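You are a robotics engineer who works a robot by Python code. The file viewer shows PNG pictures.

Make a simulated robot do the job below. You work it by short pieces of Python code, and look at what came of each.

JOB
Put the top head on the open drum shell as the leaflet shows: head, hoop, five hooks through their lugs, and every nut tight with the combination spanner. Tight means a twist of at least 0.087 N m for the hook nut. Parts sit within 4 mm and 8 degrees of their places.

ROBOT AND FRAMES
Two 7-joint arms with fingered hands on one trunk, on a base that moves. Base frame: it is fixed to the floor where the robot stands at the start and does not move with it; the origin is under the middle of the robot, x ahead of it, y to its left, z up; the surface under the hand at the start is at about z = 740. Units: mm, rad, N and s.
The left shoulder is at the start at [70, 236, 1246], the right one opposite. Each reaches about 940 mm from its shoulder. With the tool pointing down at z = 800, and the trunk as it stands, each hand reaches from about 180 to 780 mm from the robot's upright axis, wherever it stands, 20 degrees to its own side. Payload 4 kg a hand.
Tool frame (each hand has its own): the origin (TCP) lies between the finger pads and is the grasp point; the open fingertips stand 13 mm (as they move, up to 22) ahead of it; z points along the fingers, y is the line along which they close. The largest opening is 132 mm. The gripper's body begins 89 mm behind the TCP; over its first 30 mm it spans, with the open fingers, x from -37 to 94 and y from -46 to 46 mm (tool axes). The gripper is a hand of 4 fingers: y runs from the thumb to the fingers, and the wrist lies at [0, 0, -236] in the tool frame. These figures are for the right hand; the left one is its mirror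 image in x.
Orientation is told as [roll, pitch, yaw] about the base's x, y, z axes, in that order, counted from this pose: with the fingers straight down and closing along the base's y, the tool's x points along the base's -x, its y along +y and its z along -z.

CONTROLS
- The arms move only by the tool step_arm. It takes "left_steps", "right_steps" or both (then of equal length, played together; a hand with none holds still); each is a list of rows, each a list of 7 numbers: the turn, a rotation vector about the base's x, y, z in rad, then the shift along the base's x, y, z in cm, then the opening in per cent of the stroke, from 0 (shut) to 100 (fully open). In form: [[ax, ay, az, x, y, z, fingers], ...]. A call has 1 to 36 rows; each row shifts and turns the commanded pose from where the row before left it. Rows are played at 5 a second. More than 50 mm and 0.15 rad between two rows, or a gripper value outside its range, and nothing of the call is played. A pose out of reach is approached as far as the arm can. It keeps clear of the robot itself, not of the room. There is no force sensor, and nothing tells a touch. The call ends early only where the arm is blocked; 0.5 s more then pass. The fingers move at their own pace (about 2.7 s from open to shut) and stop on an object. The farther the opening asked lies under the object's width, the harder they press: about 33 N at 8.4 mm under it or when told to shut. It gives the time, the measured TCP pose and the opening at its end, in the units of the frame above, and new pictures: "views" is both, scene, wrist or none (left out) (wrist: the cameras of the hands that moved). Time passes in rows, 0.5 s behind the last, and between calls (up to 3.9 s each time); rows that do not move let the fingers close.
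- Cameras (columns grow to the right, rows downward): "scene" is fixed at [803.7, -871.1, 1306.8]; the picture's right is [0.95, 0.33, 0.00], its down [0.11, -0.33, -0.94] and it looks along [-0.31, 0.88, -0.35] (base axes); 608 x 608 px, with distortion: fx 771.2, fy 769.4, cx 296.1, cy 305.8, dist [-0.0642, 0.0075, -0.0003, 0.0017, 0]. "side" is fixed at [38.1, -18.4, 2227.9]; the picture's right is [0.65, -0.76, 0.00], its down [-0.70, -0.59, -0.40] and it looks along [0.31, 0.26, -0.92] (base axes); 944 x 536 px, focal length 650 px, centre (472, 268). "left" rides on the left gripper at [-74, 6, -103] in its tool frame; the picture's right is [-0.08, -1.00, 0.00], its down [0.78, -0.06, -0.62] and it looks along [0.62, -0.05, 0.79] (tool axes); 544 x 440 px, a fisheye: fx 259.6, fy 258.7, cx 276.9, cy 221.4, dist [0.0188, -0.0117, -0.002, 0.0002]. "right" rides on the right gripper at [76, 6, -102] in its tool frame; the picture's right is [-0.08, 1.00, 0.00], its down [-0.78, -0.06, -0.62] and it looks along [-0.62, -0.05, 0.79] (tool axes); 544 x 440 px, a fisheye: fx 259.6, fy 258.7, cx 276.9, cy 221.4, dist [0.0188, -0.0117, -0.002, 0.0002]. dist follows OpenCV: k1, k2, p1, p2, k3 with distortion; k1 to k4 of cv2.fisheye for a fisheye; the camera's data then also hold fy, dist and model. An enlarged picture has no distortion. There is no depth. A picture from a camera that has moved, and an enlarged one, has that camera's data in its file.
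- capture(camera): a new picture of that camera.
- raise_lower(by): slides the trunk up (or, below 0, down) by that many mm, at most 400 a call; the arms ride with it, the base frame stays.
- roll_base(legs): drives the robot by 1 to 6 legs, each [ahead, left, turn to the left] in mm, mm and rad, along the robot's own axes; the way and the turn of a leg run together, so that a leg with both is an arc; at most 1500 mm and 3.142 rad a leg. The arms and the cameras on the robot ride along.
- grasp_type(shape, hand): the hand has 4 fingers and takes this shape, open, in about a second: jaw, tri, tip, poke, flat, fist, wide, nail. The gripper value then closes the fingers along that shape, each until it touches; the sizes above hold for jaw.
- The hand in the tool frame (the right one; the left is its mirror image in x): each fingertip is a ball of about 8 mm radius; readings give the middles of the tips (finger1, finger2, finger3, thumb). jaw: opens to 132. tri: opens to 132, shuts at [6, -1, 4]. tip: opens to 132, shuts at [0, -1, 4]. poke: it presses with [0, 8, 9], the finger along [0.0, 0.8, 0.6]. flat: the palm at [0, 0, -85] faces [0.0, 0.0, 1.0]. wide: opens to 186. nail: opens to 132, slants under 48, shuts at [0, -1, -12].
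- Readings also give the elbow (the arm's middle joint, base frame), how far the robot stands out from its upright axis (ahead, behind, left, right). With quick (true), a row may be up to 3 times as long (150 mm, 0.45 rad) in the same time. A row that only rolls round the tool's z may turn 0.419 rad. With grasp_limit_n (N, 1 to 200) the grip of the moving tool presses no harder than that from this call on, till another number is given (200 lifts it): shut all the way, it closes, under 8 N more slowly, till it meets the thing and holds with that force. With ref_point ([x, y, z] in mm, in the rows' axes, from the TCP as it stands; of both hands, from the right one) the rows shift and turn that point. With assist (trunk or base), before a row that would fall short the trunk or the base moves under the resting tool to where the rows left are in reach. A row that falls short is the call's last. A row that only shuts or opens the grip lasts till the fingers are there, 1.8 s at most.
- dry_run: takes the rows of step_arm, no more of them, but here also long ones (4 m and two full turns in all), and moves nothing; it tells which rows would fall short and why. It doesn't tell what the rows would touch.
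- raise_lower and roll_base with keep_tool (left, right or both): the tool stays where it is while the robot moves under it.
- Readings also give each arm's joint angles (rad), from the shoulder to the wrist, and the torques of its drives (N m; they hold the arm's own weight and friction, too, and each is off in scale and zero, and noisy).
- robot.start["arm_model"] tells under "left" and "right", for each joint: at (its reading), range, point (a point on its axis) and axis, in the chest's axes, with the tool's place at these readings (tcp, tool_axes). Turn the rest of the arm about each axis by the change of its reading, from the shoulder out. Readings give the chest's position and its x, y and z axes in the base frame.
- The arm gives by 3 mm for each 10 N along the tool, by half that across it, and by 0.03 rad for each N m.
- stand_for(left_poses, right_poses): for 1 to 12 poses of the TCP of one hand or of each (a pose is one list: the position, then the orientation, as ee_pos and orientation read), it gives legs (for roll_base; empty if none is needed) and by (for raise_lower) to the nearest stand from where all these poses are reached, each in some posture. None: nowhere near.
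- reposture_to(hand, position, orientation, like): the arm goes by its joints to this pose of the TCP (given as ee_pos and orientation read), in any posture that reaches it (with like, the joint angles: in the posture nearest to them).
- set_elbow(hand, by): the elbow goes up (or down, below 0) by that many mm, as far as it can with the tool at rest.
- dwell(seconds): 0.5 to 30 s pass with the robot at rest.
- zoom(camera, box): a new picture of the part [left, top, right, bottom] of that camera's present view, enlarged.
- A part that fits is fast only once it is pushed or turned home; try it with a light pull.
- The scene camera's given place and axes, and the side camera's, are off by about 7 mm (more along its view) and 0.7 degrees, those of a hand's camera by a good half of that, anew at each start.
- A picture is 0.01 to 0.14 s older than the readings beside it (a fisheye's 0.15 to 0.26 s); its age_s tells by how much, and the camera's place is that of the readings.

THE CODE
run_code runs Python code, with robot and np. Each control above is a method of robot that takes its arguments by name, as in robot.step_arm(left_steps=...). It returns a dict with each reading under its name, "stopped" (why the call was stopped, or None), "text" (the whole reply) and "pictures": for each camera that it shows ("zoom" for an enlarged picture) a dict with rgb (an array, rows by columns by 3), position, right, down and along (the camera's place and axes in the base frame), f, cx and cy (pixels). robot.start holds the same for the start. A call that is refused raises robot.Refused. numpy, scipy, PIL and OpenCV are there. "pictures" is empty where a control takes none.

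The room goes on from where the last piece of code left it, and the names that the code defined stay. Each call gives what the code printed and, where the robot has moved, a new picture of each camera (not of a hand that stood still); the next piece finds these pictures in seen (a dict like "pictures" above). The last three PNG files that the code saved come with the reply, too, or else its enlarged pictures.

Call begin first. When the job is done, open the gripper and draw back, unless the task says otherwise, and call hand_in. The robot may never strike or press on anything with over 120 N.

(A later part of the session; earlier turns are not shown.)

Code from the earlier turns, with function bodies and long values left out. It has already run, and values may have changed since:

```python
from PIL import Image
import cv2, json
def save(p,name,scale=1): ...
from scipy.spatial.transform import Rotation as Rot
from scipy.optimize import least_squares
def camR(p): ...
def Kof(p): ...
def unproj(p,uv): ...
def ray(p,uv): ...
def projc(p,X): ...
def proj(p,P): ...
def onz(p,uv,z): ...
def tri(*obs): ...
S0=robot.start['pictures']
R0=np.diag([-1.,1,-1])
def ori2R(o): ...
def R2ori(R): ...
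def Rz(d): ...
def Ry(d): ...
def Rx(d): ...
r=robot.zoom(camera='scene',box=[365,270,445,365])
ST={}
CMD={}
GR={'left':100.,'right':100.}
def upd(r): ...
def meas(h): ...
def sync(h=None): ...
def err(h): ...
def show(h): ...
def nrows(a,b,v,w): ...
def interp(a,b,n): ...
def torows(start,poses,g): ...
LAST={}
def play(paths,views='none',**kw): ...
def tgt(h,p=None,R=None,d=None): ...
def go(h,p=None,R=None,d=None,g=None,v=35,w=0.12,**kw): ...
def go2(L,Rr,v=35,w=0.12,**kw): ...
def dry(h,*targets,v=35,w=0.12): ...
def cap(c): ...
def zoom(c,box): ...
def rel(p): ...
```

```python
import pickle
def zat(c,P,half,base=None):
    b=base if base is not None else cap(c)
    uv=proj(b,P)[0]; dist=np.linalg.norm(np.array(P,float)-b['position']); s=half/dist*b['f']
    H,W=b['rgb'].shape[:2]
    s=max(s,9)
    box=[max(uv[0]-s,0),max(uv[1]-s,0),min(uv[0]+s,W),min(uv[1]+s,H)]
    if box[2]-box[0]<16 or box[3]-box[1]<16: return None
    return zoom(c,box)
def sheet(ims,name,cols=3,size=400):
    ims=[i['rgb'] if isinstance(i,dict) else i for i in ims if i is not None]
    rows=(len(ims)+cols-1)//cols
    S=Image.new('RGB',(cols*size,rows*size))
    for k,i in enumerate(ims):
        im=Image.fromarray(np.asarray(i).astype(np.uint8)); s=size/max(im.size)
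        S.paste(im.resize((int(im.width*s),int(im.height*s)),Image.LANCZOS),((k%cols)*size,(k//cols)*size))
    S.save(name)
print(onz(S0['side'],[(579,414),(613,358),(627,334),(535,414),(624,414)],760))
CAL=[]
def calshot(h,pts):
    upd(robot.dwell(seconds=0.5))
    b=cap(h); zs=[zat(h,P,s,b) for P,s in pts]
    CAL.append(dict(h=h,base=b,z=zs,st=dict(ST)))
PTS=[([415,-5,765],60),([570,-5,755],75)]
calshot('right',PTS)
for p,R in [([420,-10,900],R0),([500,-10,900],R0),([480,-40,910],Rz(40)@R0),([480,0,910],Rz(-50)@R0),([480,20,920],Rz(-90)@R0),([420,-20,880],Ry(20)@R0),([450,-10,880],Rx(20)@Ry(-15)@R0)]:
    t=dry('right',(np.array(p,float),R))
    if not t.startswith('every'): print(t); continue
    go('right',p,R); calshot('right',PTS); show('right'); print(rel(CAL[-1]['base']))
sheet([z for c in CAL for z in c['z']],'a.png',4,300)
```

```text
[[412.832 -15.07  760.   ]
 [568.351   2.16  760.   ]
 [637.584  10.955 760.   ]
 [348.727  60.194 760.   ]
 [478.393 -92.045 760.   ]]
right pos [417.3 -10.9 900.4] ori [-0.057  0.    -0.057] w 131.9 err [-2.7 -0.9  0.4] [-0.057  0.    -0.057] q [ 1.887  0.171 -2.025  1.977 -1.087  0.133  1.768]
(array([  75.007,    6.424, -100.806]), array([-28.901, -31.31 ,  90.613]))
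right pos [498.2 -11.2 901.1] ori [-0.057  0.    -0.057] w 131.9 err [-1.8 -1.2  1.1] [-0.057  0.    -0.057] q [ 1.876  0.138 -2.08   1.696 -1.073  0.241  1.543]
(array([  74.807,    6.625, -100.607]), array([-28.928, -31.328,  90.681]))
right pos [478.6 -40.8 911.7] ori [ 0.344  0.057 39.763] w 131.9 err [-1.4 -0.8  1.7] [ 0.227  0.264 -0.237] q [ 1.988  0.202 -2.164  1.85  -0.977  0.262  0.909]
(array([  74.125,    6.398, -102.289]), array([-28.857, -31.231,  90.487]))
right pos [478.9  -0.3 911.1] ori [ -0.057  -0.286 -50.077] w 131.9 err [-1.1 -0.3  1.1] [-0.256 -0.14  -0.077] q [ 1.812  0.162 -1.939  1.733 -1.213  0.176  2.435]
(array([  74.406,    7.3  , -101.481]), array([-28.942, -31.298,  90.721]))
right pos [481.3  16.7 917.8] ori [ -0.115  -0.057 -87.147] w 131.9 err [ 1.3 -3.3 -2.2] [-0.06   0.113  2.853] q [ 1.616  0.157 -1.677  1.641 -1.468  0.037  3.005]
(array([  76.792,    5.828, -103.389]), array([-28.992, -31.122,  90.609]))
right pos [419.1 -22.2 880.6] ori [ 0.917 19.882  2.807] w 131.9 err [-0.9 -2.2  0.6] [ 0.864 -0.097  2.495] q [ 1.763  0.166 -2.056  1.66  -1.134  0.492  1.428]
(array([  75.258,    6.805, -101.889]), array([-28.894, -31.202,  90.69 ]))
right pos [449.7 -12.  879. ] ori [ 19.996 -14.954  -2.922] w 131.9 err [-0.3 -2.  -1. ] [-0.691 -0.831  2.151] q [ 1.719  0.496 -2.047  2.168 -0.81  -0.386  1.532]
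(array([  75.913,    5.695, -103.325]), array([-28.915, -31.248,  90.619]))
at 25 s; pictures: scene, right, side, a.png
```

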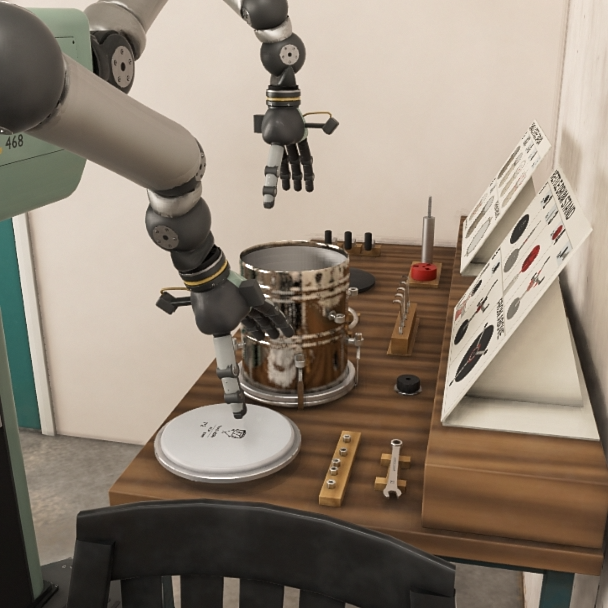

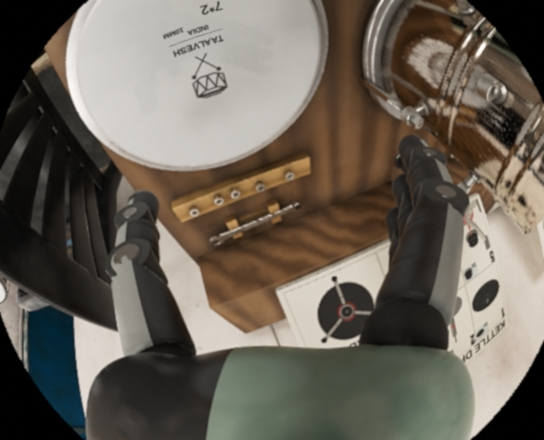

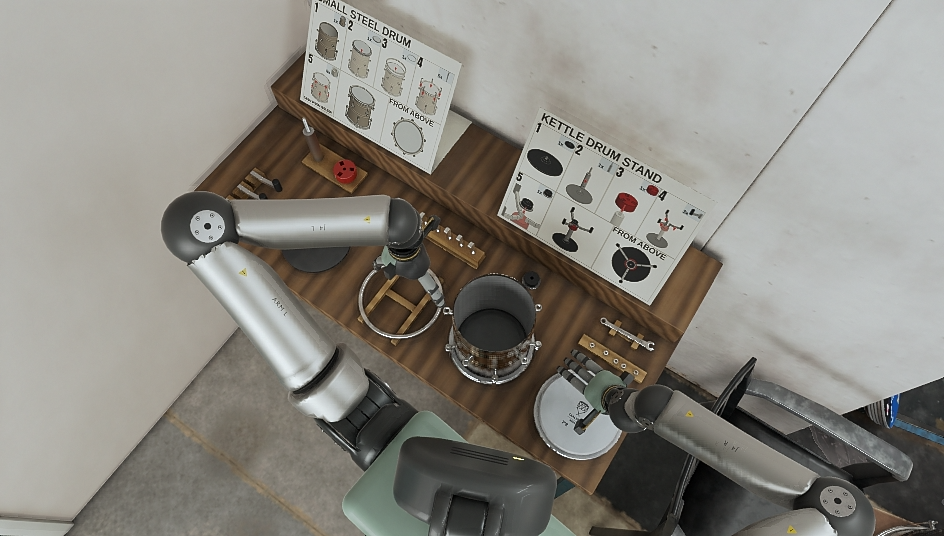

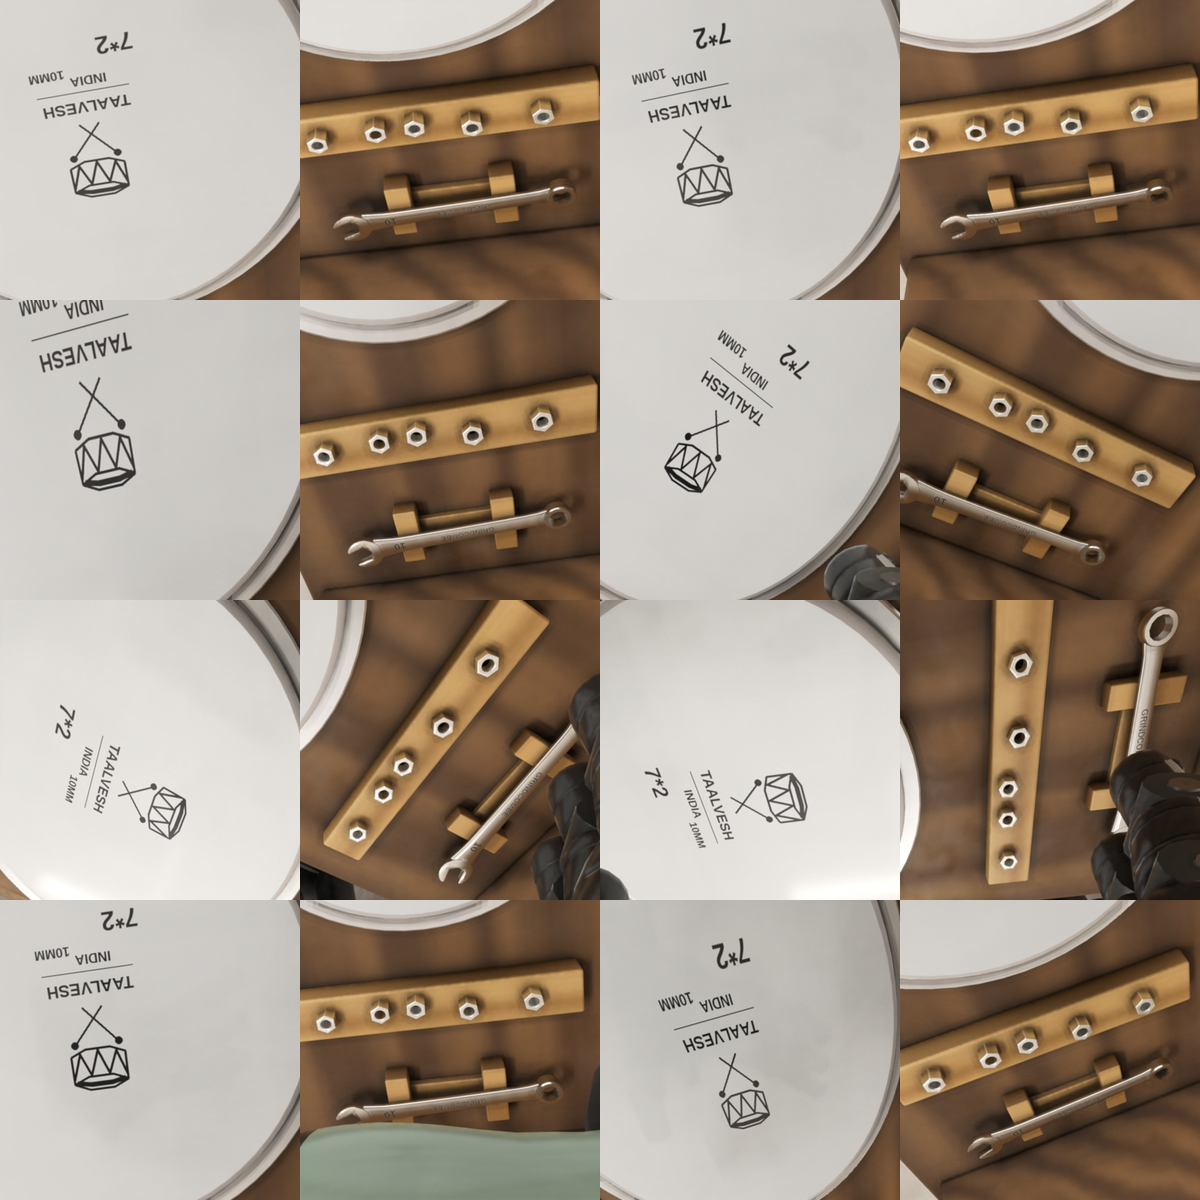

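```python
sync()
def sample(p,P):
    sh=P.shape[:-1]; uv=proj(p,P.reshape(-1,3)).astype(np.float32).reshape(*sh,2)
    return cv2.remap(np.ascontiguousarray(p['rgb']).astype(np.uint8),uv[...,0],uv[...,1],cv2.INTER_CUBIC)
def grid(c,half,res,ex=(0,-1,0),ey=(-1,0,0)):
    hx,hy=(half,half) if np.isscalar(half) else half
    a=np.arange(-round(hx/res),round(hx/res)+1)*res; b=np.arange(-round(hy/res),round(hy/res)+1)*res
    return np.array(c,float)+a[None,:,None]*np.array(ex,float)+b[:,None,None]*np.array(ey,float)
def ortho(p,c,half,res=0.2,**k): return sample(p,grid(c,half,res,**k))
def gray(i): return cv2.cvtColor(i,cv2.COLOR_RGB2GRAY).astype(np.float32)
def match(ref,p,c,half,search,res=0.15,off=(0,0,0),**k):
    T=gray(ortho(ref,c,half,res,**k)); c2=np.array(c,float)+off
    hs=half+search if np.isscalar(half) else (half[0]+search,half[1]+search)
    I=gray(ortho(p,c2,hs,res,**k))
    m=cv2.matchTemplate(I,T,cv2.TM_CCOEFF_NORMED); j,i=np.unravel_index(m.argmax(),m.shape)
    def sub(a,b,c_): return 0.5*(a-c_)/(a-2*b+c_-1e-12)
    di=sub(m[j,i-1],m[j,i],m[j,i+1]) if 0<i<m.shape[1]-1 else 0
    dj=sub(m[j-1,i],m[j,i],m[j+1,i]) if 0<j<m.shape[0]-1 else 0
    d=(i+di-(m.shape[1]-1)/2)*res*np.array(k.get('ex',(0,-1,0)))+(j+dj-(m.shape[0]-1)/2)*res*np.array(k.get('ey',(-1,0,0)))
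    return c2+d,float(m.max())
z=CAL[2]['z'][1]; s=544/300
nuv=np.array([(24,156),(79,143),(116,137),(172,135),(242,120)])*s
z2=CAL[0]['z'][1]; nuv2=np.array([(18,145),(76,134),(114,128),(172,128),(243,116)])*s
for a,b in zip(nuv,nuv2): print(tri((z,a),(z2,b)))
print(tri((CAL[0]['z'][0],np.array([118,152])*s),(CAL[2]['z'][0],np.array([122,124])*s)))
sheet([ortho(c['z'][0],[415,-20,770],50) for c in CAL]+[ortho(c['z'][1],[570,-10,755],70) for c in CAL],'a.png',4,250)
```

```text
(array([564.665, -71.486, 754.766]), [0.25, 0.25])
(array([559.15 , -40.924, 754.71 ]), [0.15, 0.15])
(array([558.099, -21.284, 752.96 ]), [0.17, 0.17])
(array([557.779,   8.088, 755.627]), [0.08, 0.08])
(array([551.863,  43.735, 755.928]), [0.15, 0.15])
(array([408.305, -16.321, 772.277]), [0.35, 0.35])
at 25 s; pictures: a.png
```

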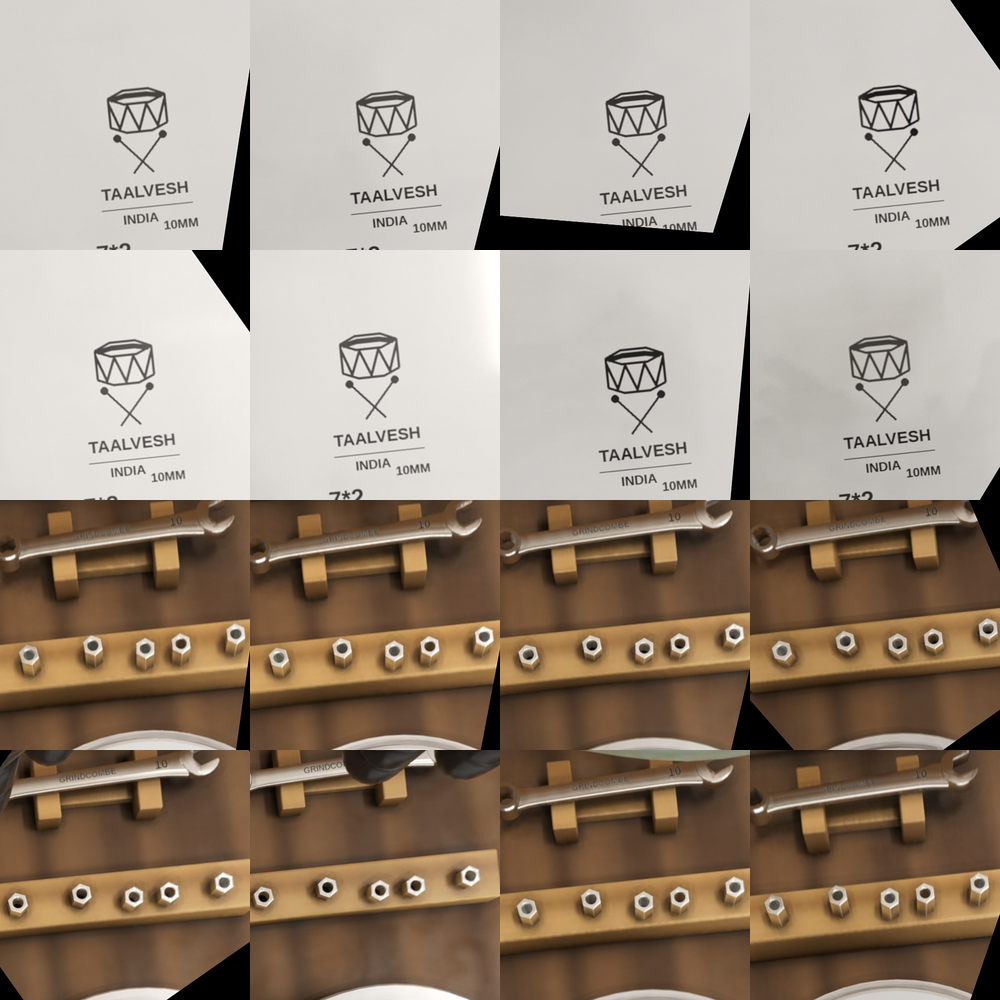

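```python
OBS=[] # (calidx, pic, ptid, uv)
P0={}
ref=CAL[1]['z'][0]
for k,(c,hf) in enumerate([([420,-25,770],(13,10)),([400,-25,770],(12,9)),([387,-28,770],(20,6))]):
    P0['L%d'%k]=np.array(c,float)
    for i,C in enumerate(CAL):
        q,sc=match(ref,C['z'][0],c,hf,10)
        if sc>0.8: OBS.append((i,C['z'][0],'L%d'%k,proj(C['z'][0],q)[0]))
        else: print('bad',k,i,sc)
ref=CAL[2]['z'][1]
N0=onz(ref,nuv,755)
def ringfit(p,c,r0,r1,search,res=0.1):
    n=int((r1+0.3)/res); yy,xx=np.mgrid[-n:n+1,-n:n+1]*res; rr=np.hypot(xx,yy)
    T=np.where((rr>r0)&(rr<r1),1.,0).astype(np.float32); T/=T.sum(); T2=((rr<r0)&(rr>r0*0.6)).astype(np.float32); T2/=T2.sum()
    I=gray(ortho(p,c,n*res+search,res)); m=cv2.matchTemplate(I,T-T2,cv2.TM_CCORR); j,i=np.unravel_index(m.argmax(),m.shape)
    return np.array(c,float)+np.array([-(j-(m.shape[0]-1)/2)*res,-(i-(m.shape[1]-1)/2)*res,0]),m.max()
for k,c in enumerate(N0):
    P0['N%d'%k]=c
    for i,C in enumerate(CAL):
        q,sc=ringfit(C['z'][1],c,3.1,4.8,9)
        if sc>50: OBS.append((i,C['z'][1],'N%d'%k,proj(C['z'][1],q)[0]))
        else: print('bad',k,i,sc)
def ba(OBS,P0,mode,sp=0.7,sr=0.08):
    ids=sorted({o[2] for o in OBS}); cs=sorted({o[0] for o in OBS})
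    def f(x):
        he=x[:6]; pts=x[6:6+3*len(ids)].reshape(-1,3); dp=x[6+3*len(ids):].reshape(-1,6); res=[]
        for ci,p,pid,uv in OBS:
            Rc=camR(p); t=np.array(p['position'],float)
            if mode=='tool': t=p['tool'][0]+p['tool'][1]@np.array([76,6,-102.])
            d=dp[cs.index(ci)]
            t=t+Rc@he[:3]+d[:3]; Rc=Rot.from_rotvec(np.radians(d[3:])).as_matrix()@Rc@Rot.from_rotvec(np.radians(he[3:])).as_matrix()
            X=(pts[ids.index(pid)]-t)@Rc
            res+=list((X/np.linalg.norm(X)-unproj(p,uv)[0])*np.linalg.norm(X)/0.08)
        return np.r_[res,(dp/np.array([sp]*3+[sr]*3)).ravel(),he/np.array([5,5,5,.6,.6,.6])]
    x0=np.r_[np.zeros(6),np.array([P0[i] for i in ids]).ravel(),np.zeros(6*len(cs))]
    s=least_squares(f,x0,loss='soft_l1',f_scale=2); x=s.x
    cov=np.linalg.inv(s.jac.T@s.jac)
    print(mode,'cost',s.cost,'he',x[:6],'sd',np.sqrt(np.diag(cov))[:6]); print(x[6+3*len(ids):].reshape(-1,6))
    return x[:6],dict(zip(ids,x[6:6+3*len(ids)].reshape(-1,3)))
for m in['cam','tool']:
    he,pts=ba(OBS,P0,m); print(pts)
```

```text
cam cost 12.261088745993337 he [ 1.479  6.423 -3.142 -0.482  0.137 -0.004] sd [0.63  1.093 1.402 0.106 0.128 0.151]
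[[-0.551  0.466 -0.745  0.007  0.084  0.018]
 [ 0.119  0.315  0.723  0.006 -0.006  0.019]
 [-0.18   0.278  0.612  0.009 -0.004  0.06 ]
 [-0.164 -1.09  -0.079  0.001 -0.01  -0.048]
 [-0.212 -0.001  0.179 -0.05  -0.015  0.014]
 [-0.249 -0.194 -0.309  0.006  0.011 -0.065]
 [ 0.998 -0.244 -0.411 -0.007 -0.04   0.008]
 [ 0.394  0.277  0.052  0.027  0.015  0.007]]
{'L0': array([425.143, -22.938, 778.59 ]), 'L1': array([405.143, -22.962, 778.579]), 'L2': array([392.158, -25.959, 778.603]), 'N0': array([571.517, -69.86 , 761.267]), 'N1': array([565.84 , -38.983, 761.327]), 'N2': array([563.179, -18.888, 761.246]), 'N3': array([564.779,  10.744, 761.195]), 'N4': array([559.439,  46.651, 761.126])}
tool cost 13.525366291915585 he [ 1.326  8.156 -4.445 -0.542  0.176  0.007] sd [0.669 1.017 1.327 0.107 0.128 0.151]
[[ 0.326  0.529 -0.124  0.011  0.016  0.018]
 [ 0.081  0.162 -0.279 -0.003  0.033  0.009]
 [-0.008  0.297 -0.714  0.005  0.022  0.053]
 [-0.006 -0.769  0.149  0.005 -0.028 -0.034]
 [ 0.871 -0.485 -0.442 -0.042 -0.042  0.007]
 [-0.726  0.636  0.923  0.016  0.017 -0.093]
 [-0.05  -0.074 -0.34  -0.008 -0.006  0.018]
 [-0.451 -0.328  1.1    0.023 -0.014  0.02 ]]
{'L0': array([424.822, -23.622, 780.665]), 'L1': array([404.82 , -23.65 , 780.624]), 'L2': array([391.832, -26.651, 780.63 ]), 'N0': array([571.109, -70.468, 763.657]), 'N1': array([565.439, -39.611, 763.712]), 'N2': array([562.778, -19.527, 763.635]), 'N3': array([564.365,  10.089, 763.609]), 'N4': array([559.012,  45.971, 763.565])}
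at 25 s; pictures: none, as the robot has not moved
```

```python
def mv(h,p=None,R=None,d=None,g=None,**kw):
    # free-air move: start from the measured pose if the commanded one has drifted off
    e=err(h)
    if np.linalg.norm(e[0])>2.5 or np.linalg.norm(e[1])>0.6:
        t=tgt(h,p,R,d); sync(h); p,R,d=t[0],t[1],None
    return go(h,p,R,d,g,**kw)
def ok(h,*T):
    t=dry(h,*[(np.array(a,float),b) for a,b in T])
    if not t.startswith('every'): print(t)
    return t.startswith('every')
mv('right',[450,-30,960],R0); calshot('right',PTS)
for p,R in [([440,-20,900],Rz(90)@R0),([400,-20,880],Rz(90)@Ry(-35)@R0),([450,-20,930],Rz(90)@R0),([450,-20,930],Rz(170)@R0),([450,-20,930],Rz(90)@R0),([450,-20,930],R0),([440,-20,860],Ry(-40)@R0)]:
    if ok('right',(p,R)):
        mv('right',p,R); calshot('right',PTS); show('right')
mv('right',[430,-60,1000],R0)
mv('right',[420,-300,1080],R0); show('right')
print(ok('left',([420,330,1080],Rz(90)@R0),([430,250,1080],Rz(170)@R0),([430,-10,1080],Rz(180)@R0),([430,-10,920],Rz(180)@R0)))
sheet([z for c in CAL[8:] for z in c['z']],'a.png',6,170)
```

```text
right pos [439.8 -20.3 900.1] ori [-0.115  0.115 89.954] w 131.9 err [-0.2 -0.3  0.1] [-0.115 -0.115 -0.046] q [ 1.977  0.141 -2.164  1.937 -0.942  0.197  0.166]
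right pos [398.5 -21.7 880.1] ori [ -0.229 -34.893  90.241] w 131.9 err [-1.5 -1.7  0.1] [-0.106 -0.188  0.11 ] q [ 1.73   0.717 -2.187  2.189 -0.48  -0.054 -0.26 ]
right pos [448.6 -20.7 929.3] ori [ 0.115  0.229 90.069] w 131.9 err [-1.4 -0.7 -0.7] [-0.229  0.114  0.069] q [ 1.997  0.176 -2.094  1.92  -1.019  0.251  0.131]
right pos [449.7 -21.9 929. ] ori [  0.286   0.057 169.997] w 131.9 err [-0.3 -1.9 -1. ] [-0.292 -0.007 -0.004] q [ 2.121  0.094 -2.253  1.941 -0.819  0.307 -1.196]
right pos [449.4 -21.4 930.8] ori [ 0.057  0.172 90.126] w 131.9 err [-0.6 -1.4  0.8] [-0.172  0.057  0.126] q [ 1.991  0.178 -2.089  1.918 -1.028  0.246  0.127]
right pos [448.9 -19.9 930.2] ori [-0.115  0.115  0.229] w 131.9 err [-1.1  0.1  0.2] [-0.115  0.114  0.229] q [ 1.864  0.234 -1.934  1.895 -1.206  0.178  1.637]
right pos [438.9 -19.6 860.3] ori [ -0.344 -40.05    0.229] w 131.9 err [-1.1  0.4  0.3] [-0.263 -0.05   0.008] q [ 1.775 -0.201 -2.264  2.168 -1.384 -0.721  2.471]
right pos [ 418.3 -301.4 1078.9] ori [0.    0.229 0.458] w 131.9 err [-1.7 -1.4 -1.1] [-0.001  0.229  0.458] q [ 2.531  0.962 -2.272  2.199 -1.389  0.482  1.087]
left hand would fall short: row 3, 4 (row 3: joint 2, 5 at its end (1 is at the shoulder); short by 136.0 mm and 0.087 rad; another posture of the arm reaches the last pose; with assist the robot looks for a place from which the rows are in reach)
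left fingertips at the last pose, as now bent (base frame): [[405.0, -84.0, 916.0], [428.0, -84.0, 916.0], [451.0, -84.0, 916.0], [428.0, 66.0, 916.0]]
False
at 51 s; pictures: scene, right, side, a.png
```

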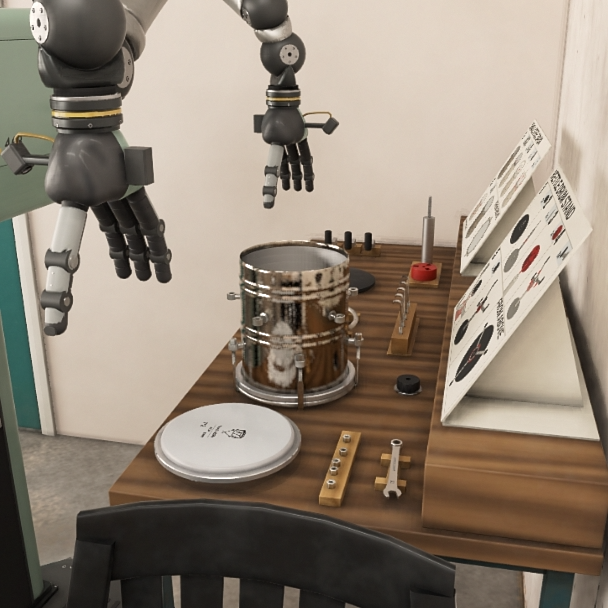

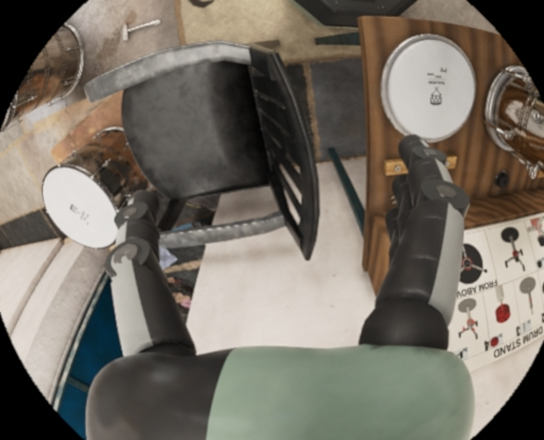

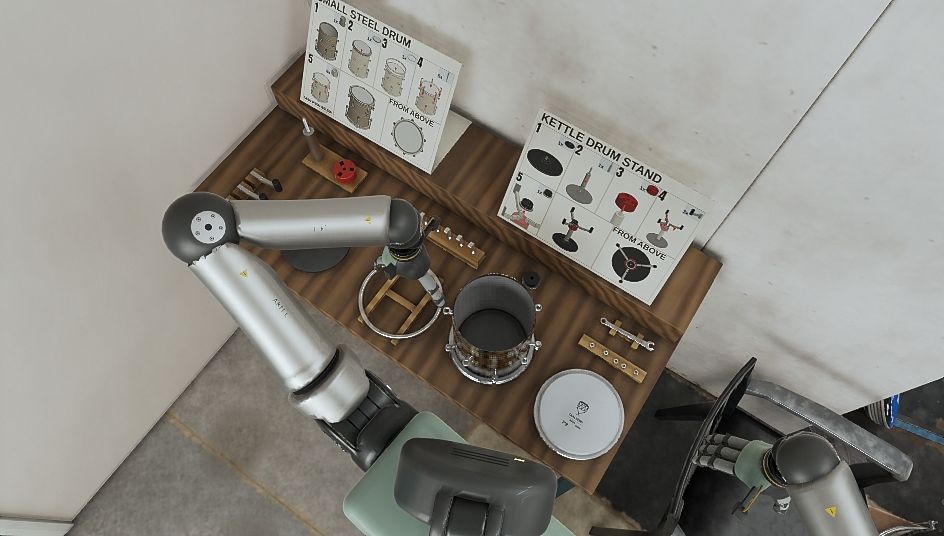

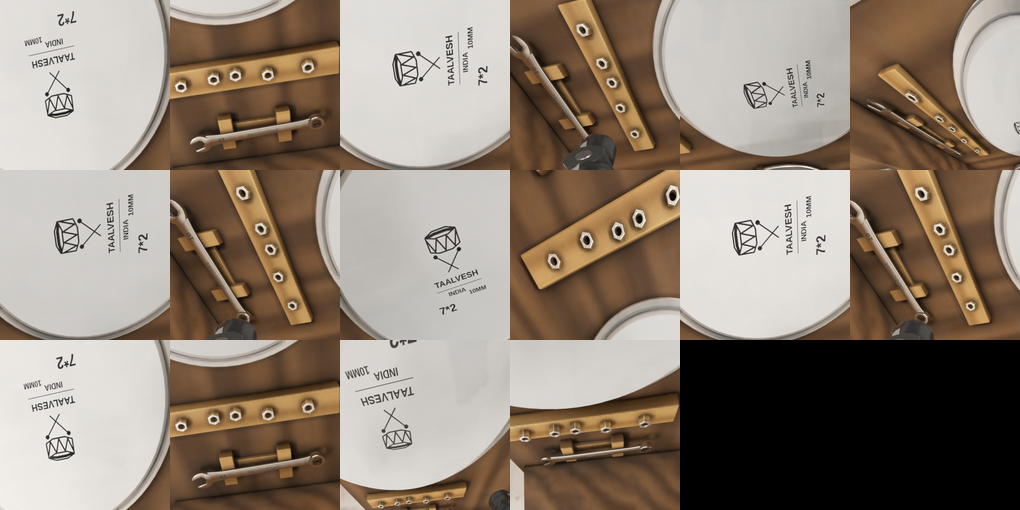

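```python
AM=robot.start['arm_model']
def rotm(a,t):
    K=np.array([[0,-a[2],a[1]],[a[2],0,-a[0]],[-a[1],a[0],0]]); return np.eye(3)+np.sin(t)*K+(1-np.cos(t))*K@K
AMn={h:dict(at=np.array(AM[h]['at']),rng=np.array(AM[h]['range']),pt=np.array(AM[h]['point']),ax=np.array(AM[h]['axis'])/np.linalg.norm(AM[h]['axis'],axis=1)[:,None],tcp=np.array(AM[h]['tcp']),Rt=np.array(AM[h]['tool_axes']).T) for h in AM}
def chest(): return np.array(ST['chest position'],float),np.array(ST['chest axes'],float).T
def fk(h,q,ch=None,full=False):
    m=AMn[h]; t,R=ch if ch is not None else chest(); t=t.copy(); pts=[];axs=[]
    for i in range(7):
        pts.append(t+R@m['pt'][i]); axs.append(R@m['ax'][i])
        Ri=rotm(m['ax'][i],q[i]-m['at'][i]); t=t+R@(m['pt'][i]-Ri@m['pt'][i]); R=R@Ri
    out=(t+R@m['tcp'],R@m['Rt'])
    return out+(np.array(pts),np.array(axs)) if full else out
def ik(h,p,R,q0,ch=None,it=60,mid=0.02):
    m=AMn[h]; q=np.array(q0,float); lo,hi=m['rng'].T; c=(lo+hi)/2
    for k in range(it):
        t,Rq,P,A=fk(h,q,ch,True)
        e=np.r_[(p-t)/300,Rot.from_matrix(R@Rq.T).as_rotvec()]
        J=np.r_[np.cross(A,t-P).T/300,A.T]
        u=(q-c)/((hi-lo)/2); g=-u**7*0.3
        Ji=J.T@np.linalg.inv(J@J.T+1e-4*np.eye(6))
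        dq=Ji@e+((np.eye(7)-Ji@J)@g if k<it-10 else 0)
        dq*=min(1,0.3/max(np.abs(dq).max(),1e-9)); q=np.clip(q+dq,lo,hi)
    t,Rq=fk(h,q,ch)
    return q,np.linalg.norm(t-p)+300*np.linalg.norm(Rot.from_matrix(R@Rq.T).as_rotvec()),np.minimum(q-lo,hi-q).min()
for h in AM: print(fk(h,ST[h+'_joint angles'])[0],meas(h)[0])
mv('left',[400,400,1100],R0); show('left')
QN=[2.0,0.2,-2.0,1.9,-1.1,0.2,1.6]
q,e,mg=ik('left',np.array([480,330,1080.]),Rz(180)@R0,QN); print(q,e,mg)
try:
    r=upd(robot.reposture_to(hand='left',position=[480,330,1080],orientation=[0,0,float(np.pi)],like=[float(x) for x in q])); print(r['stopped'])
except robot.Refused as e: print(e)
sync(); show('left')
```

```text
[ 340.304  391.012 1028.599] [ 343.   393.2 1027. ]
[ 416.666 -304.039 1080.994] [ 418.3 -301.4 1078.9]
left pos [ 397.4  398.8 1100.6] ori [-0.057  0.057  0.   ] w 131.9 err [-2.6 -1.2  0.6] [-0.057  0.057  0.   ] q [-0.075  2.327  0.126  2.164 -1.1    0.614 -2.316]
[ 2.424  0.901 -2.282  1.928 -1.405  0.462  0.881] 3.0477077507389985e-13 0.060614045163548624
None
left pos [ 480.6  329.9 1080.3] ori [  0.172  -0.057 179.909] w 131.9 err [0. 0. 0.] [0. 0. 0.] q [ 2.485  0.874 -2.36   1.948 -1.349  0.489  0.904]
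at 59 s; pictures: scene, left, side
```

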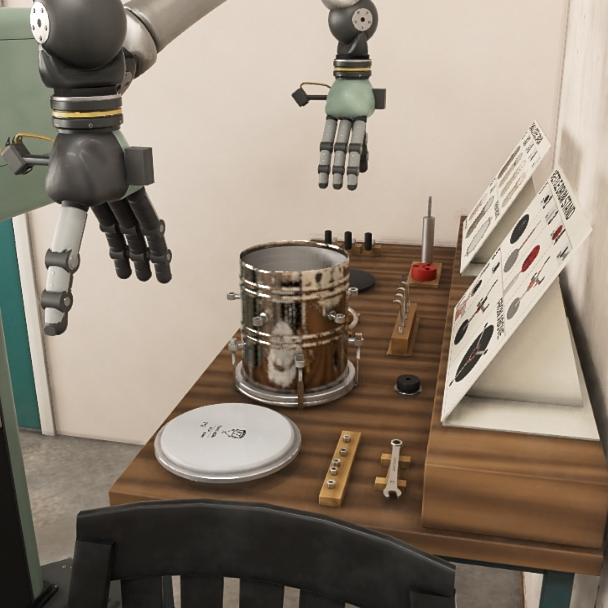

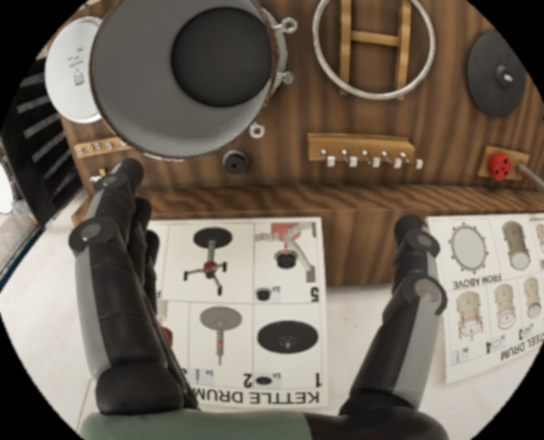

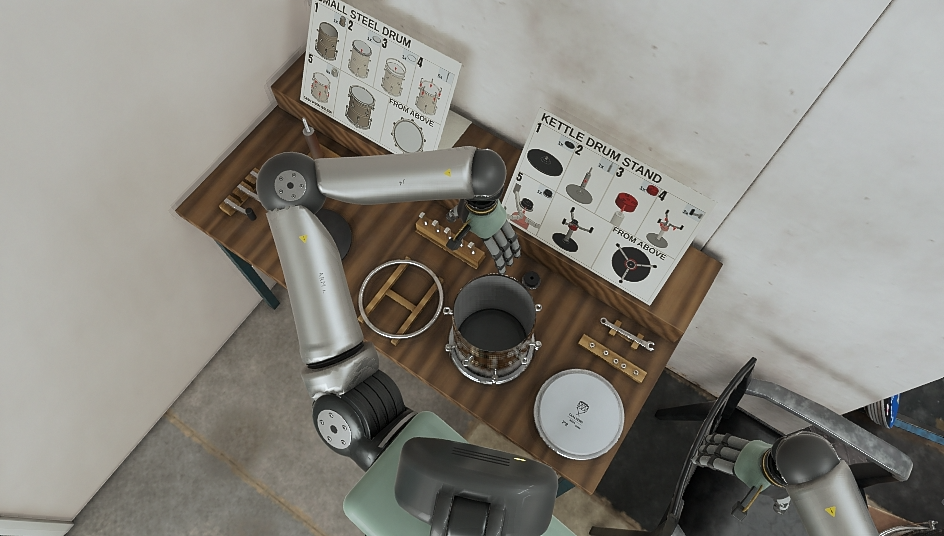

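```python
r=upd(robot.raise_lower(by=100)); print(r['stopped'])
r=upd(robot.roll_base(legs=[[0,170,0]])); print(r['stopped'],ST['robot x, y, heading'],ST['chest position']); sync()
show('left');show('right')
mv('right',[400,-270,1120],R0)
RL=Rz(180)@R0
n0=len(CAL)
if ok('left',([450,250,1100],RL),([450,0,1080],RL),([450,-20,930],RL)):
    mv('left',[450,250,1100],RL); mv('left',[450,0,1080],RL); mv('left',[450,-20,930],RL); calshot('left',PTS); show('left')
```

```text
None
None [-1.1, 167.4, -0.0] [3.3, 172.0, 1348.8]
left pos [ 480.3  500.2 1177.7] ori [  0.229  -0.057 179.794] w 131.9 err [0. 0. 0.] [0. 0. 0.] q [ 2.494  0.871 -2.37   1.953 -1.34   0.492  0.908]
right pos [ 417.4 -130.6 1179.6] ori [-0.115  0.057  0.344] w 131.9 err [0. 0. 0.] [0. 0. 0.] q [ 2.529  0.965 -2.265  2.204 -1.393  0.482  1.091]
left pos [450.5 -19.1 930.5] ori [  0.     -0.286 180.081] w 132.0 err [0.5 0.9 0.5] [-0.     0.286  0.081] q [ 1.607 -0.405 -2.033  1.143 -1.143  0.223  1.59 ]
at 71 s; pictures: scene, right, left, side, 147_zoom.png, 148_zoom.png
```

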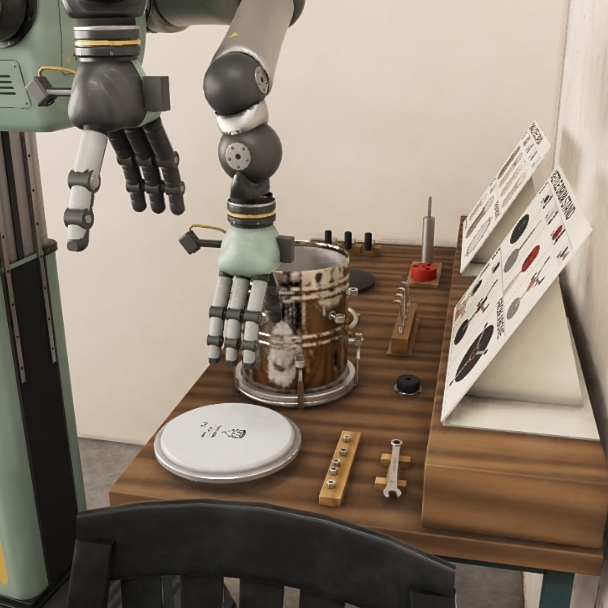

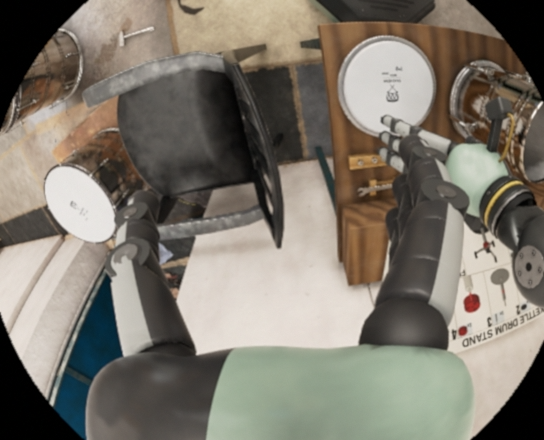

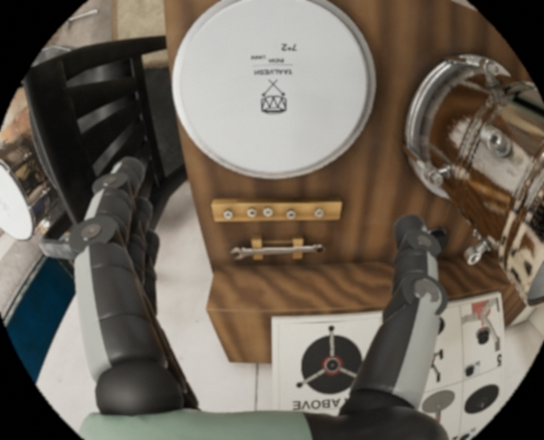

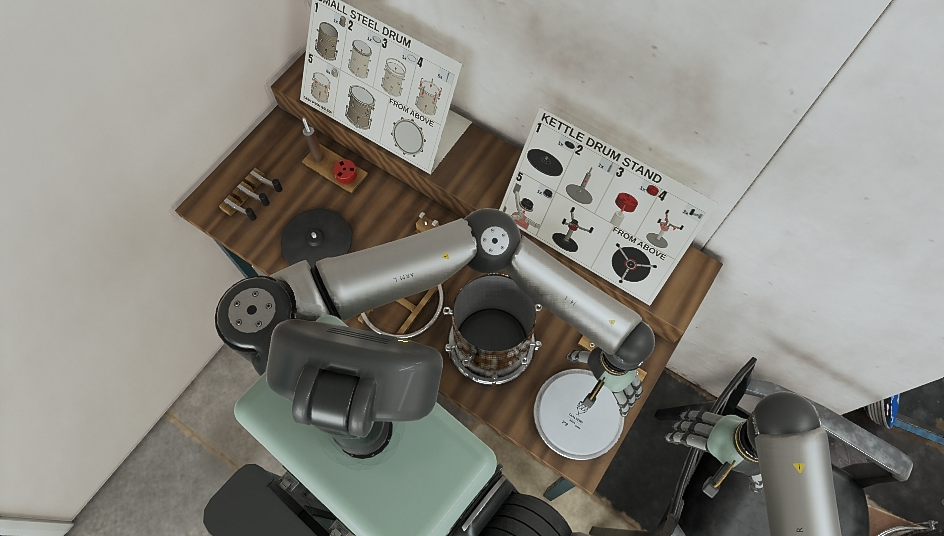

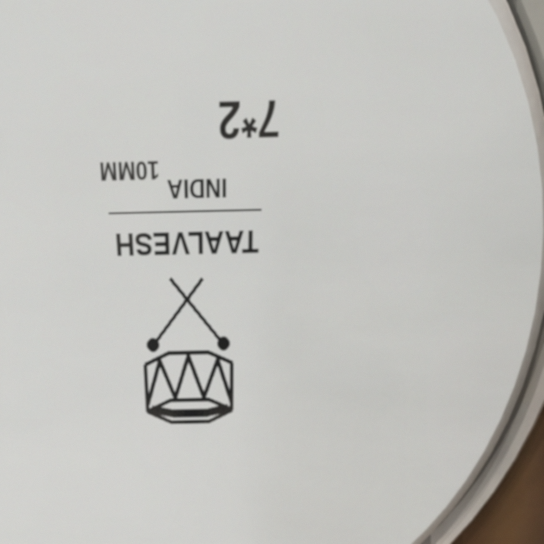

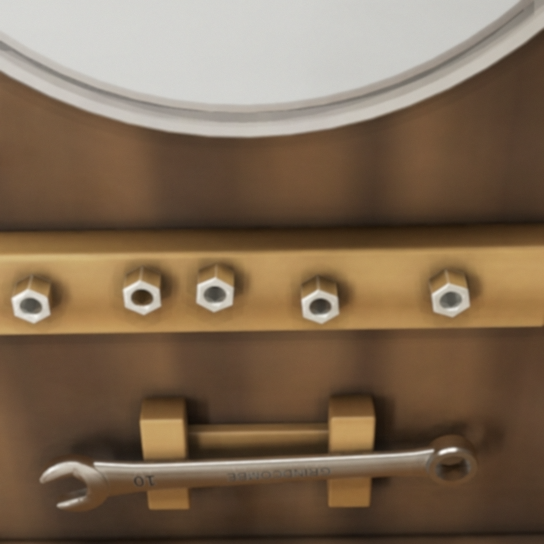

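```python
print(ST['left_elbow'])
for p,R in [([400,0,900],RL),([490,10,900],RL),([470,0,910],Rz(55)@RL),([460,0,920],Rz(-45)@RL),([440,0,910],Rz(-90)@RL),([450,10,930],Rz(-170)@RL),([440,-10,900],Rz(-90)@Ry(-25)@RL),([440,0,930],RL),([440,-10,870],Rx(-15)@Ry(-35)@RL),([430,0,900],Ry(15)@RL)]:
    if ok('left',(p,R)):
        mv('left',p,R); calshot('left',PTS); show('left')
mv('left',[450,0,1080],RL); mv('left',[450,450,1100],RL)
mv('right',[430,-40,1080],R0)
for p,R in [([450,-20,930],R0),([470,-20,900],Rz(45)@R0),([420,-20,900],Rz(-30)@R0)]:
    if ok('right',(p,R)):
        mv('right',p,R); calshot('right',PTS); show('right')
mv('right',[430,-60,1050],R0)
print(len(CAL),n0)
sheet([z for c in CAL[n0:] for z in c['z']],'a.png',8,130)
```

```text
[378.3, 239.6, 1348.3]
left pos [400.    2.4 900.3] ori [  0.     -0.286 180.081] w 132.0 err [0.  2.4 0.3] [-0.     0.286  0.081] q [ 1.55  -0.335 -2.019  1.356 -1.133  0.073  1.714]
left pos [491.6  12.2 900.7] ori [  0.     -0.115 179.966] w 132.0 err [1.6 2.2 0.7] [ 0.     0.115 -0.034] q [ 1.539 -0.349 -2.058  1.042 -1.136  0.208  1.445]
left pos [467.7   0.6 909.7] ori [  -0.229   -0.172 -124.962] w 132.0 err [-2.3  0.6 -0.3] [-0.009  0.286  0.038] q [ 1.457 -0.333 -1.89   1.056 -1.271  0.044  2.375]
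left pos [456.7   1.7 920.1] ori [  0.172  -0.229 135.333] w 132.0 err [-3.3  1.7  0.1] [0.04  0.284 0.333] q [ 1.593 -0.349 -2.042  1.187 -1.127  0.195  0.796]
left pos [440.9  -0.8 910.4] ori [-0.229  0.115 89.782] w 132.0 err [ 0.9 -0.8  0.4] [-0.115 -0.229 -0.217] q [ 1.602 -0.361 -2.08   1.246 -1.079  0.178  0.075]
left pos [449.8   8.9 930.4] ori [0.057 0.458 9.397] w 132.0 err [-0.2 -1.1  0.4] [-0.021  0.461 -0.604] q [ 1.66  -0.332 -2.068  1.281 -1.08   0.23  -1.328]
left pos [440.4 -10.3 901.4] ori [-0.115 24.752 90.126] w 132.0 err [ 0.4 -0.3  1.4] [ 0.248 -0.104  0.174] q [ 1.281  0.07  -1.738  1.522 -0.927 -0.208 -0.227]
left pos [439.4  -0.5 929.9] ori [  -0.229   -0.286 -179.794] w 132.0 err [-0.6 -0.5 -0.1] [0.229 0.287 0.205] q [ 1.501 -0.307 -1.848  1.211 -1.311  0.028  1.536]
left pos [439.4 -10.8 869.8] ori [  18.048   33.518 -169.596] w 132.0 err [-0.6 -0.8 -0.2] [0.031 0.134 0.168] q [ 1.29  -0.234 -2.033  1.569 -1.065 -0.925  1.834]
left pos [429.8  -0.1 901.1] ori [   0.057  -14.954 -179.794] w 132.0 err [-0.2 -0.1  1.1] [-0.055 -0.046  0.221] q [ 1.319 -0.401 -1.752  0.752 -1.447  0.138  1.166]
right pos [447.4 -20.1 929.1] ori [-0.172 -0.115  0.   ] w 131.9 err [-2.6 -0.1 -0.9] [-0.172 -0.115 -0.   ] q [ 1.749  0.628 -2.173  2.004 -1.061 -0.073  1.311]
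right pos [471.7 -20.7 901. ] ori [-0.172  0.115 44.977] w 131.9 err [ 1.7 -0.7  1. ] [-0.203 -0.04  -0.023] q [ 1.649  0.588 -2.168  1.854 -1.021 -0.089  0.435]
right pos [422.2 -19.7 898.7] ori [ -0.057   0.344 -30.08 ] w 131.9 err [ 2.2  0.3 -1.3] [ 0.122  0.326 -0.08 ] q [ 1.522  0.695 -2.014  1.998 -1.147 -0.222  1.787]
30 16
at 116 s; pictures: scene, right, left, side, a.png
```

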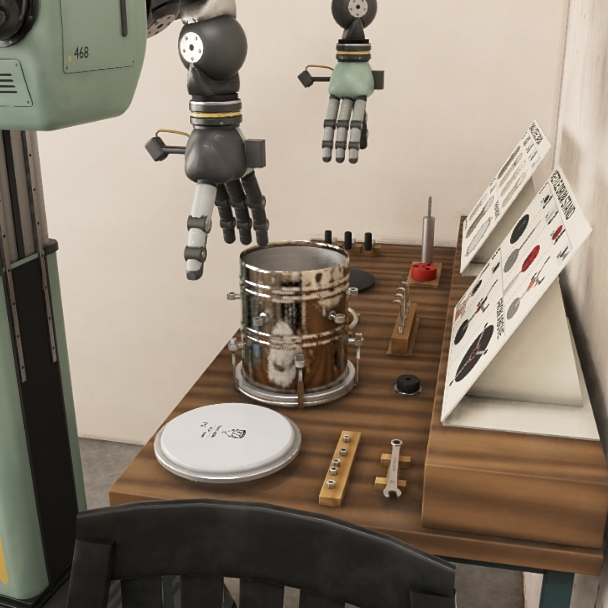

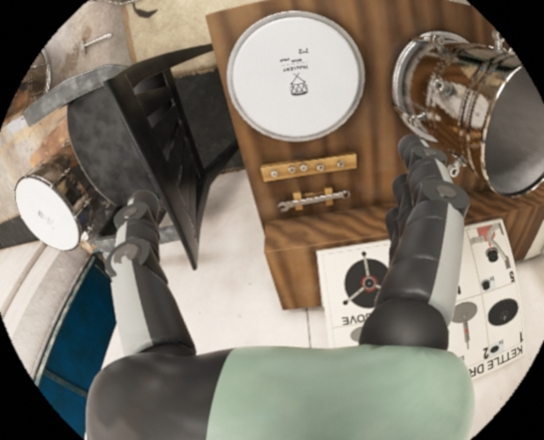

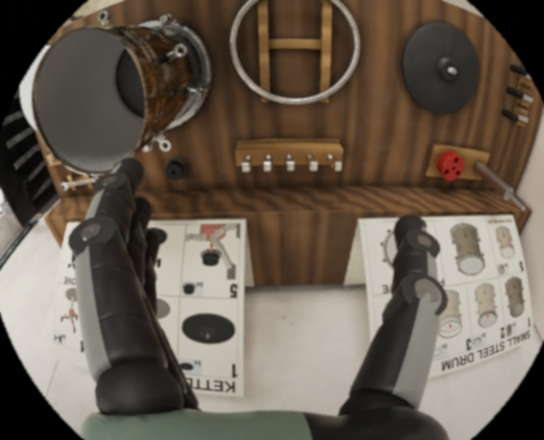

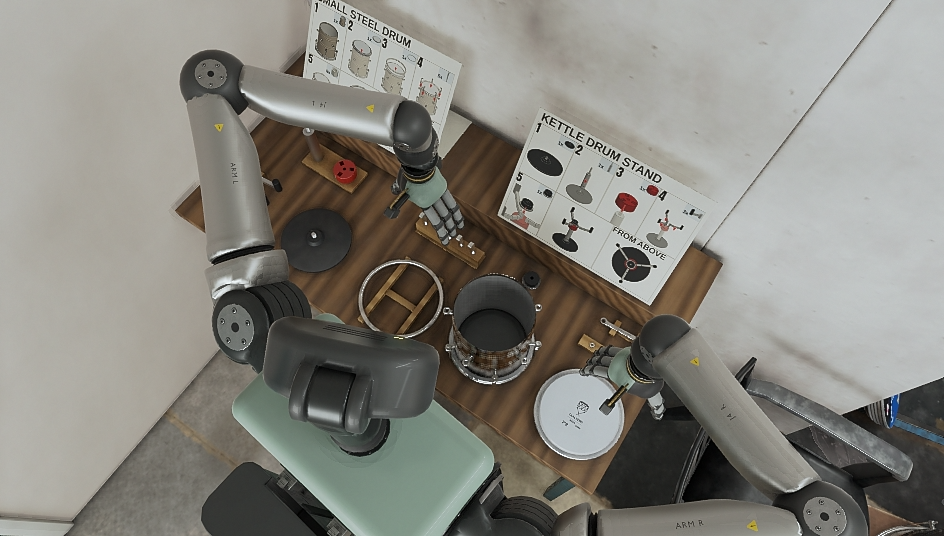

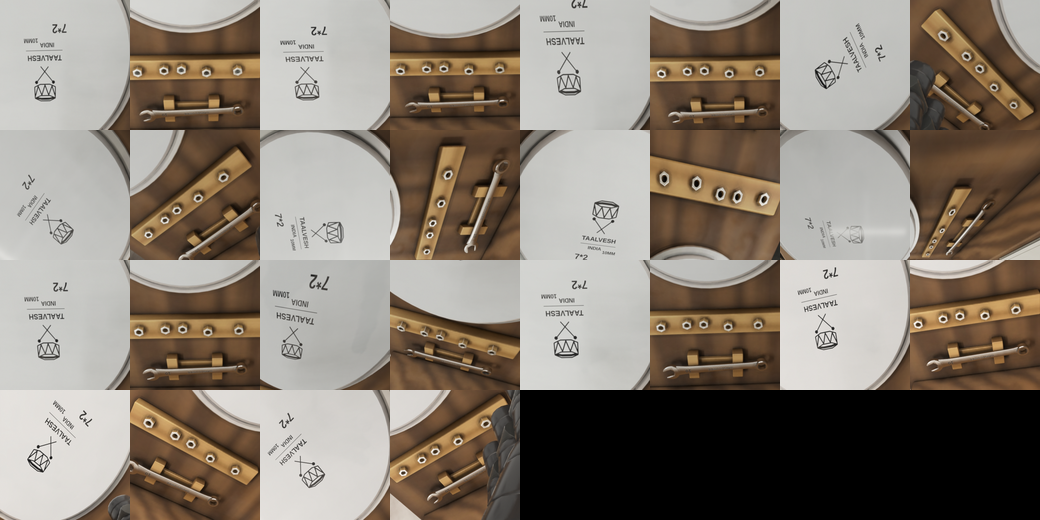

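```python
NOM={h:np.mean([rel(c['base'])[0] for c in CAL if c['h']==h],0) for h in('left','right')}
print(NOM,{h:np.std([rel(c['base'])[0] for c in CAL if c['h']==h],0) for h in NOM})
HE={'right':np.array([1.4,7.2,-3.8,-.5,.15,0]),'left':np.zeros(6)}
FX={}
def fix(p,he=None):
    q=dict(p); c=p['cam']
    if p.get('fixed'): return q
    Rc=camR(p); t=np.array(p['position'],float)
    if c in NOM: t=(t+p['tool'][0]+p['tool'][1]@NOM[c])/2
    he=HE.get(c,np.zeros(6)) if he is None else he
    t=t+Rc@he[:3]; Rc=Rc@Rot.from_rotvec(np.radians(he[3:])).as_matrix()
    q['position']=t; q['right'],q['down'],q['along']=Rc.T; q['fixed']=True
    return q
def collect(P,search=12):
    OBS=[]; ref=fix(CAL[1]['z'][0])
    for k,hf in enumerate([(13,10),(12,9),(20,6)]):
        c=P['L%d'%k]
        for i,C in enumerate(CAL):
            p=fix(C['z'][0]); q,sc=match(ref,p,c,hf,search)
            if sc>0.8: OBS.append((i,C['z'][0],'L%d'%k,proj(p,q)[0]))
    for k in range(5):
        c=P['N%d'%k]
        for i,C in enumerate(CAL):
            if C['z'][1] is None: continue
            p=fix(C['z'][1]); q,sc=ringfit(p,c,3.1,4.8,min(search,9))
            d=c-p['position']
            if sc>50 and -d[2]/np.linalg.norm(d)>0.6: OBS.append((i,C['z'][1],'N%d'%k,proj(p,q)[0]))
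    return OBS
def ba2(OBS,P0,sp=0.45,sr=0.06):
    ids=sorted({o[2] for o in OBS}); cs=sorted({o[0] for o in OBS})
    Z=[fix(o[1],np.zeros(6)) for o in OBS]
    T=np.array([z['position'] for z in Z]); RR=np.array([camR(z) for z in Z]); U=np.array([unproj(o[1],o[3])[0] for o in OBS])
    hi=np.array([0 if o[1]['cam']=='right' else 1 for o in OBS]); ci=np.array([cs.index(o[0]) for o in OBS]); pi=np.array([ids.index(o[2]) for o in OBS]); old=np.array([o[0]<16 for o in OBS])
    def f(x):
        he=x[:12].reshape(2,6); b=x[12:16]; pts=x[16:16+3*len(ids)].reshape(-1,3); dp=x[16+3*len(ids):].reshape(-1,6)
        t=T+np.einsum('nij,nj->ni',RR,he[hi,:3])+dp[ci,:3]
        Rc=Rot.from_rotvec(np.radians(dp[ci,3:])).as_matrix()@RR@Rot.from_rotvec(np.radians(he[hi,3:])).as_matrix()
        Rb=Rz(b[3]); t[old]=t[old]@Rb.T+b[:3]; Rc[old]=Rb@Rc[old]
        X=np.einsum('ni,nij->nj',pts[pi]-t,Rc); n=np.linalg.norm(X,axis=1)[:,None]
        return np.r_[((X/n-U)*n/0.08).ravel(),(dp/np.array([sp]*3+[sr]*3)).ravel(),(he/np.array([5,5,5,.6,.6,.6])).ravel(),b/np.array([5,5,1,.3])]
    x0=np.r_[HE['right'],HE['left'],np.zeros(4),np.array([P0[i] for i in ids]).ravel(),np.zeros(6*len(cs))]
    s=least_squares(f,x0,loss='soft_l1',f_scale=2); x=s.x; sd=np.sqrt(np.diag(np.linalg.inv(s.jac.T@s.jac)))
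    print('cost',s.cost,len(OBS)); print('R',x[:6],sd[:6]); print('L',x[6:12],sd[6:12]); print('base',x[12:16],sd[12:16]); dp=x[16+3*len(ids):].reshape(-1,6); print('pose sd',dp.std(0))
    HE['right']=x[:6].copy(); HE['left']=x[6:12].copy()
    return dict(zip(ids,x[16:16+3*len(ids)].reshape(-1,3))),dp
OBS=collect(pts); pts,dp=ba2(OBS,pts)
OBS=collect(pts,4); pts,dp=ba2(OBS,pts); print(pts)
```

```text
{'left': array([ -74.253,    5.363, -102.867]), 'right': array([  75.047,    6.089, -102.214])} {'left': array([0.682, 0.59 , 0.721]), 'right': array([1.013, 0.893, 0.781])}
cost 80.16891080463039 223
R [ 1.581  6.785 -4.279 -0.504  0.086  0.104] [0.24  0.337 0.494 0.037 0.071 0.08 ]
L [-0.68  -7.18   0.258  0.074  0.333 -0.265] [0.273 0.394 0.516 0.046 0.073 0.088]
base [-0.024 -0.6    0.024  0.052] [0.237 0.391 0.313 0.042]
pose sd [0.336 0.403 0.278 0.035 0.028 0.044]
cost 62.89461215416989 226
R [ 1.491  6.725 -4.241 -0.514  0.132  0.05 ] [0.236 0.336 0.491 0.037 0.068 0.077]
L [-0.334 -6.963  0.315  0.132  0.296 -0.406] [0.268 0.382 0.508 0.044 0.071 0.082]
base [-0.032 -0.693 -0.016  0.062] [0.233 0.387 0.316 0.042]
pose sd [0.329 0.377 0.275 0.034 0.029 0.049]
{'L0': array([424.744, -23.268, 779.901]), 'L1': array([404.58 , -23.356, 779.898]), 'L2': array([391.496, -26.382, 779.895]), 'N0': array([570.877, -69.963, 762.808]), 'N1': array([565.232, -39.14 , 762.815]), 'N2': array([562.589, -19.058, 762.735]), 'N3': array([564.131,  10.545, 762.743]), 'N4': array([558.807,  46.434, 762.687])}
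at 116 s; pictures: none, as the robot has not moved
```

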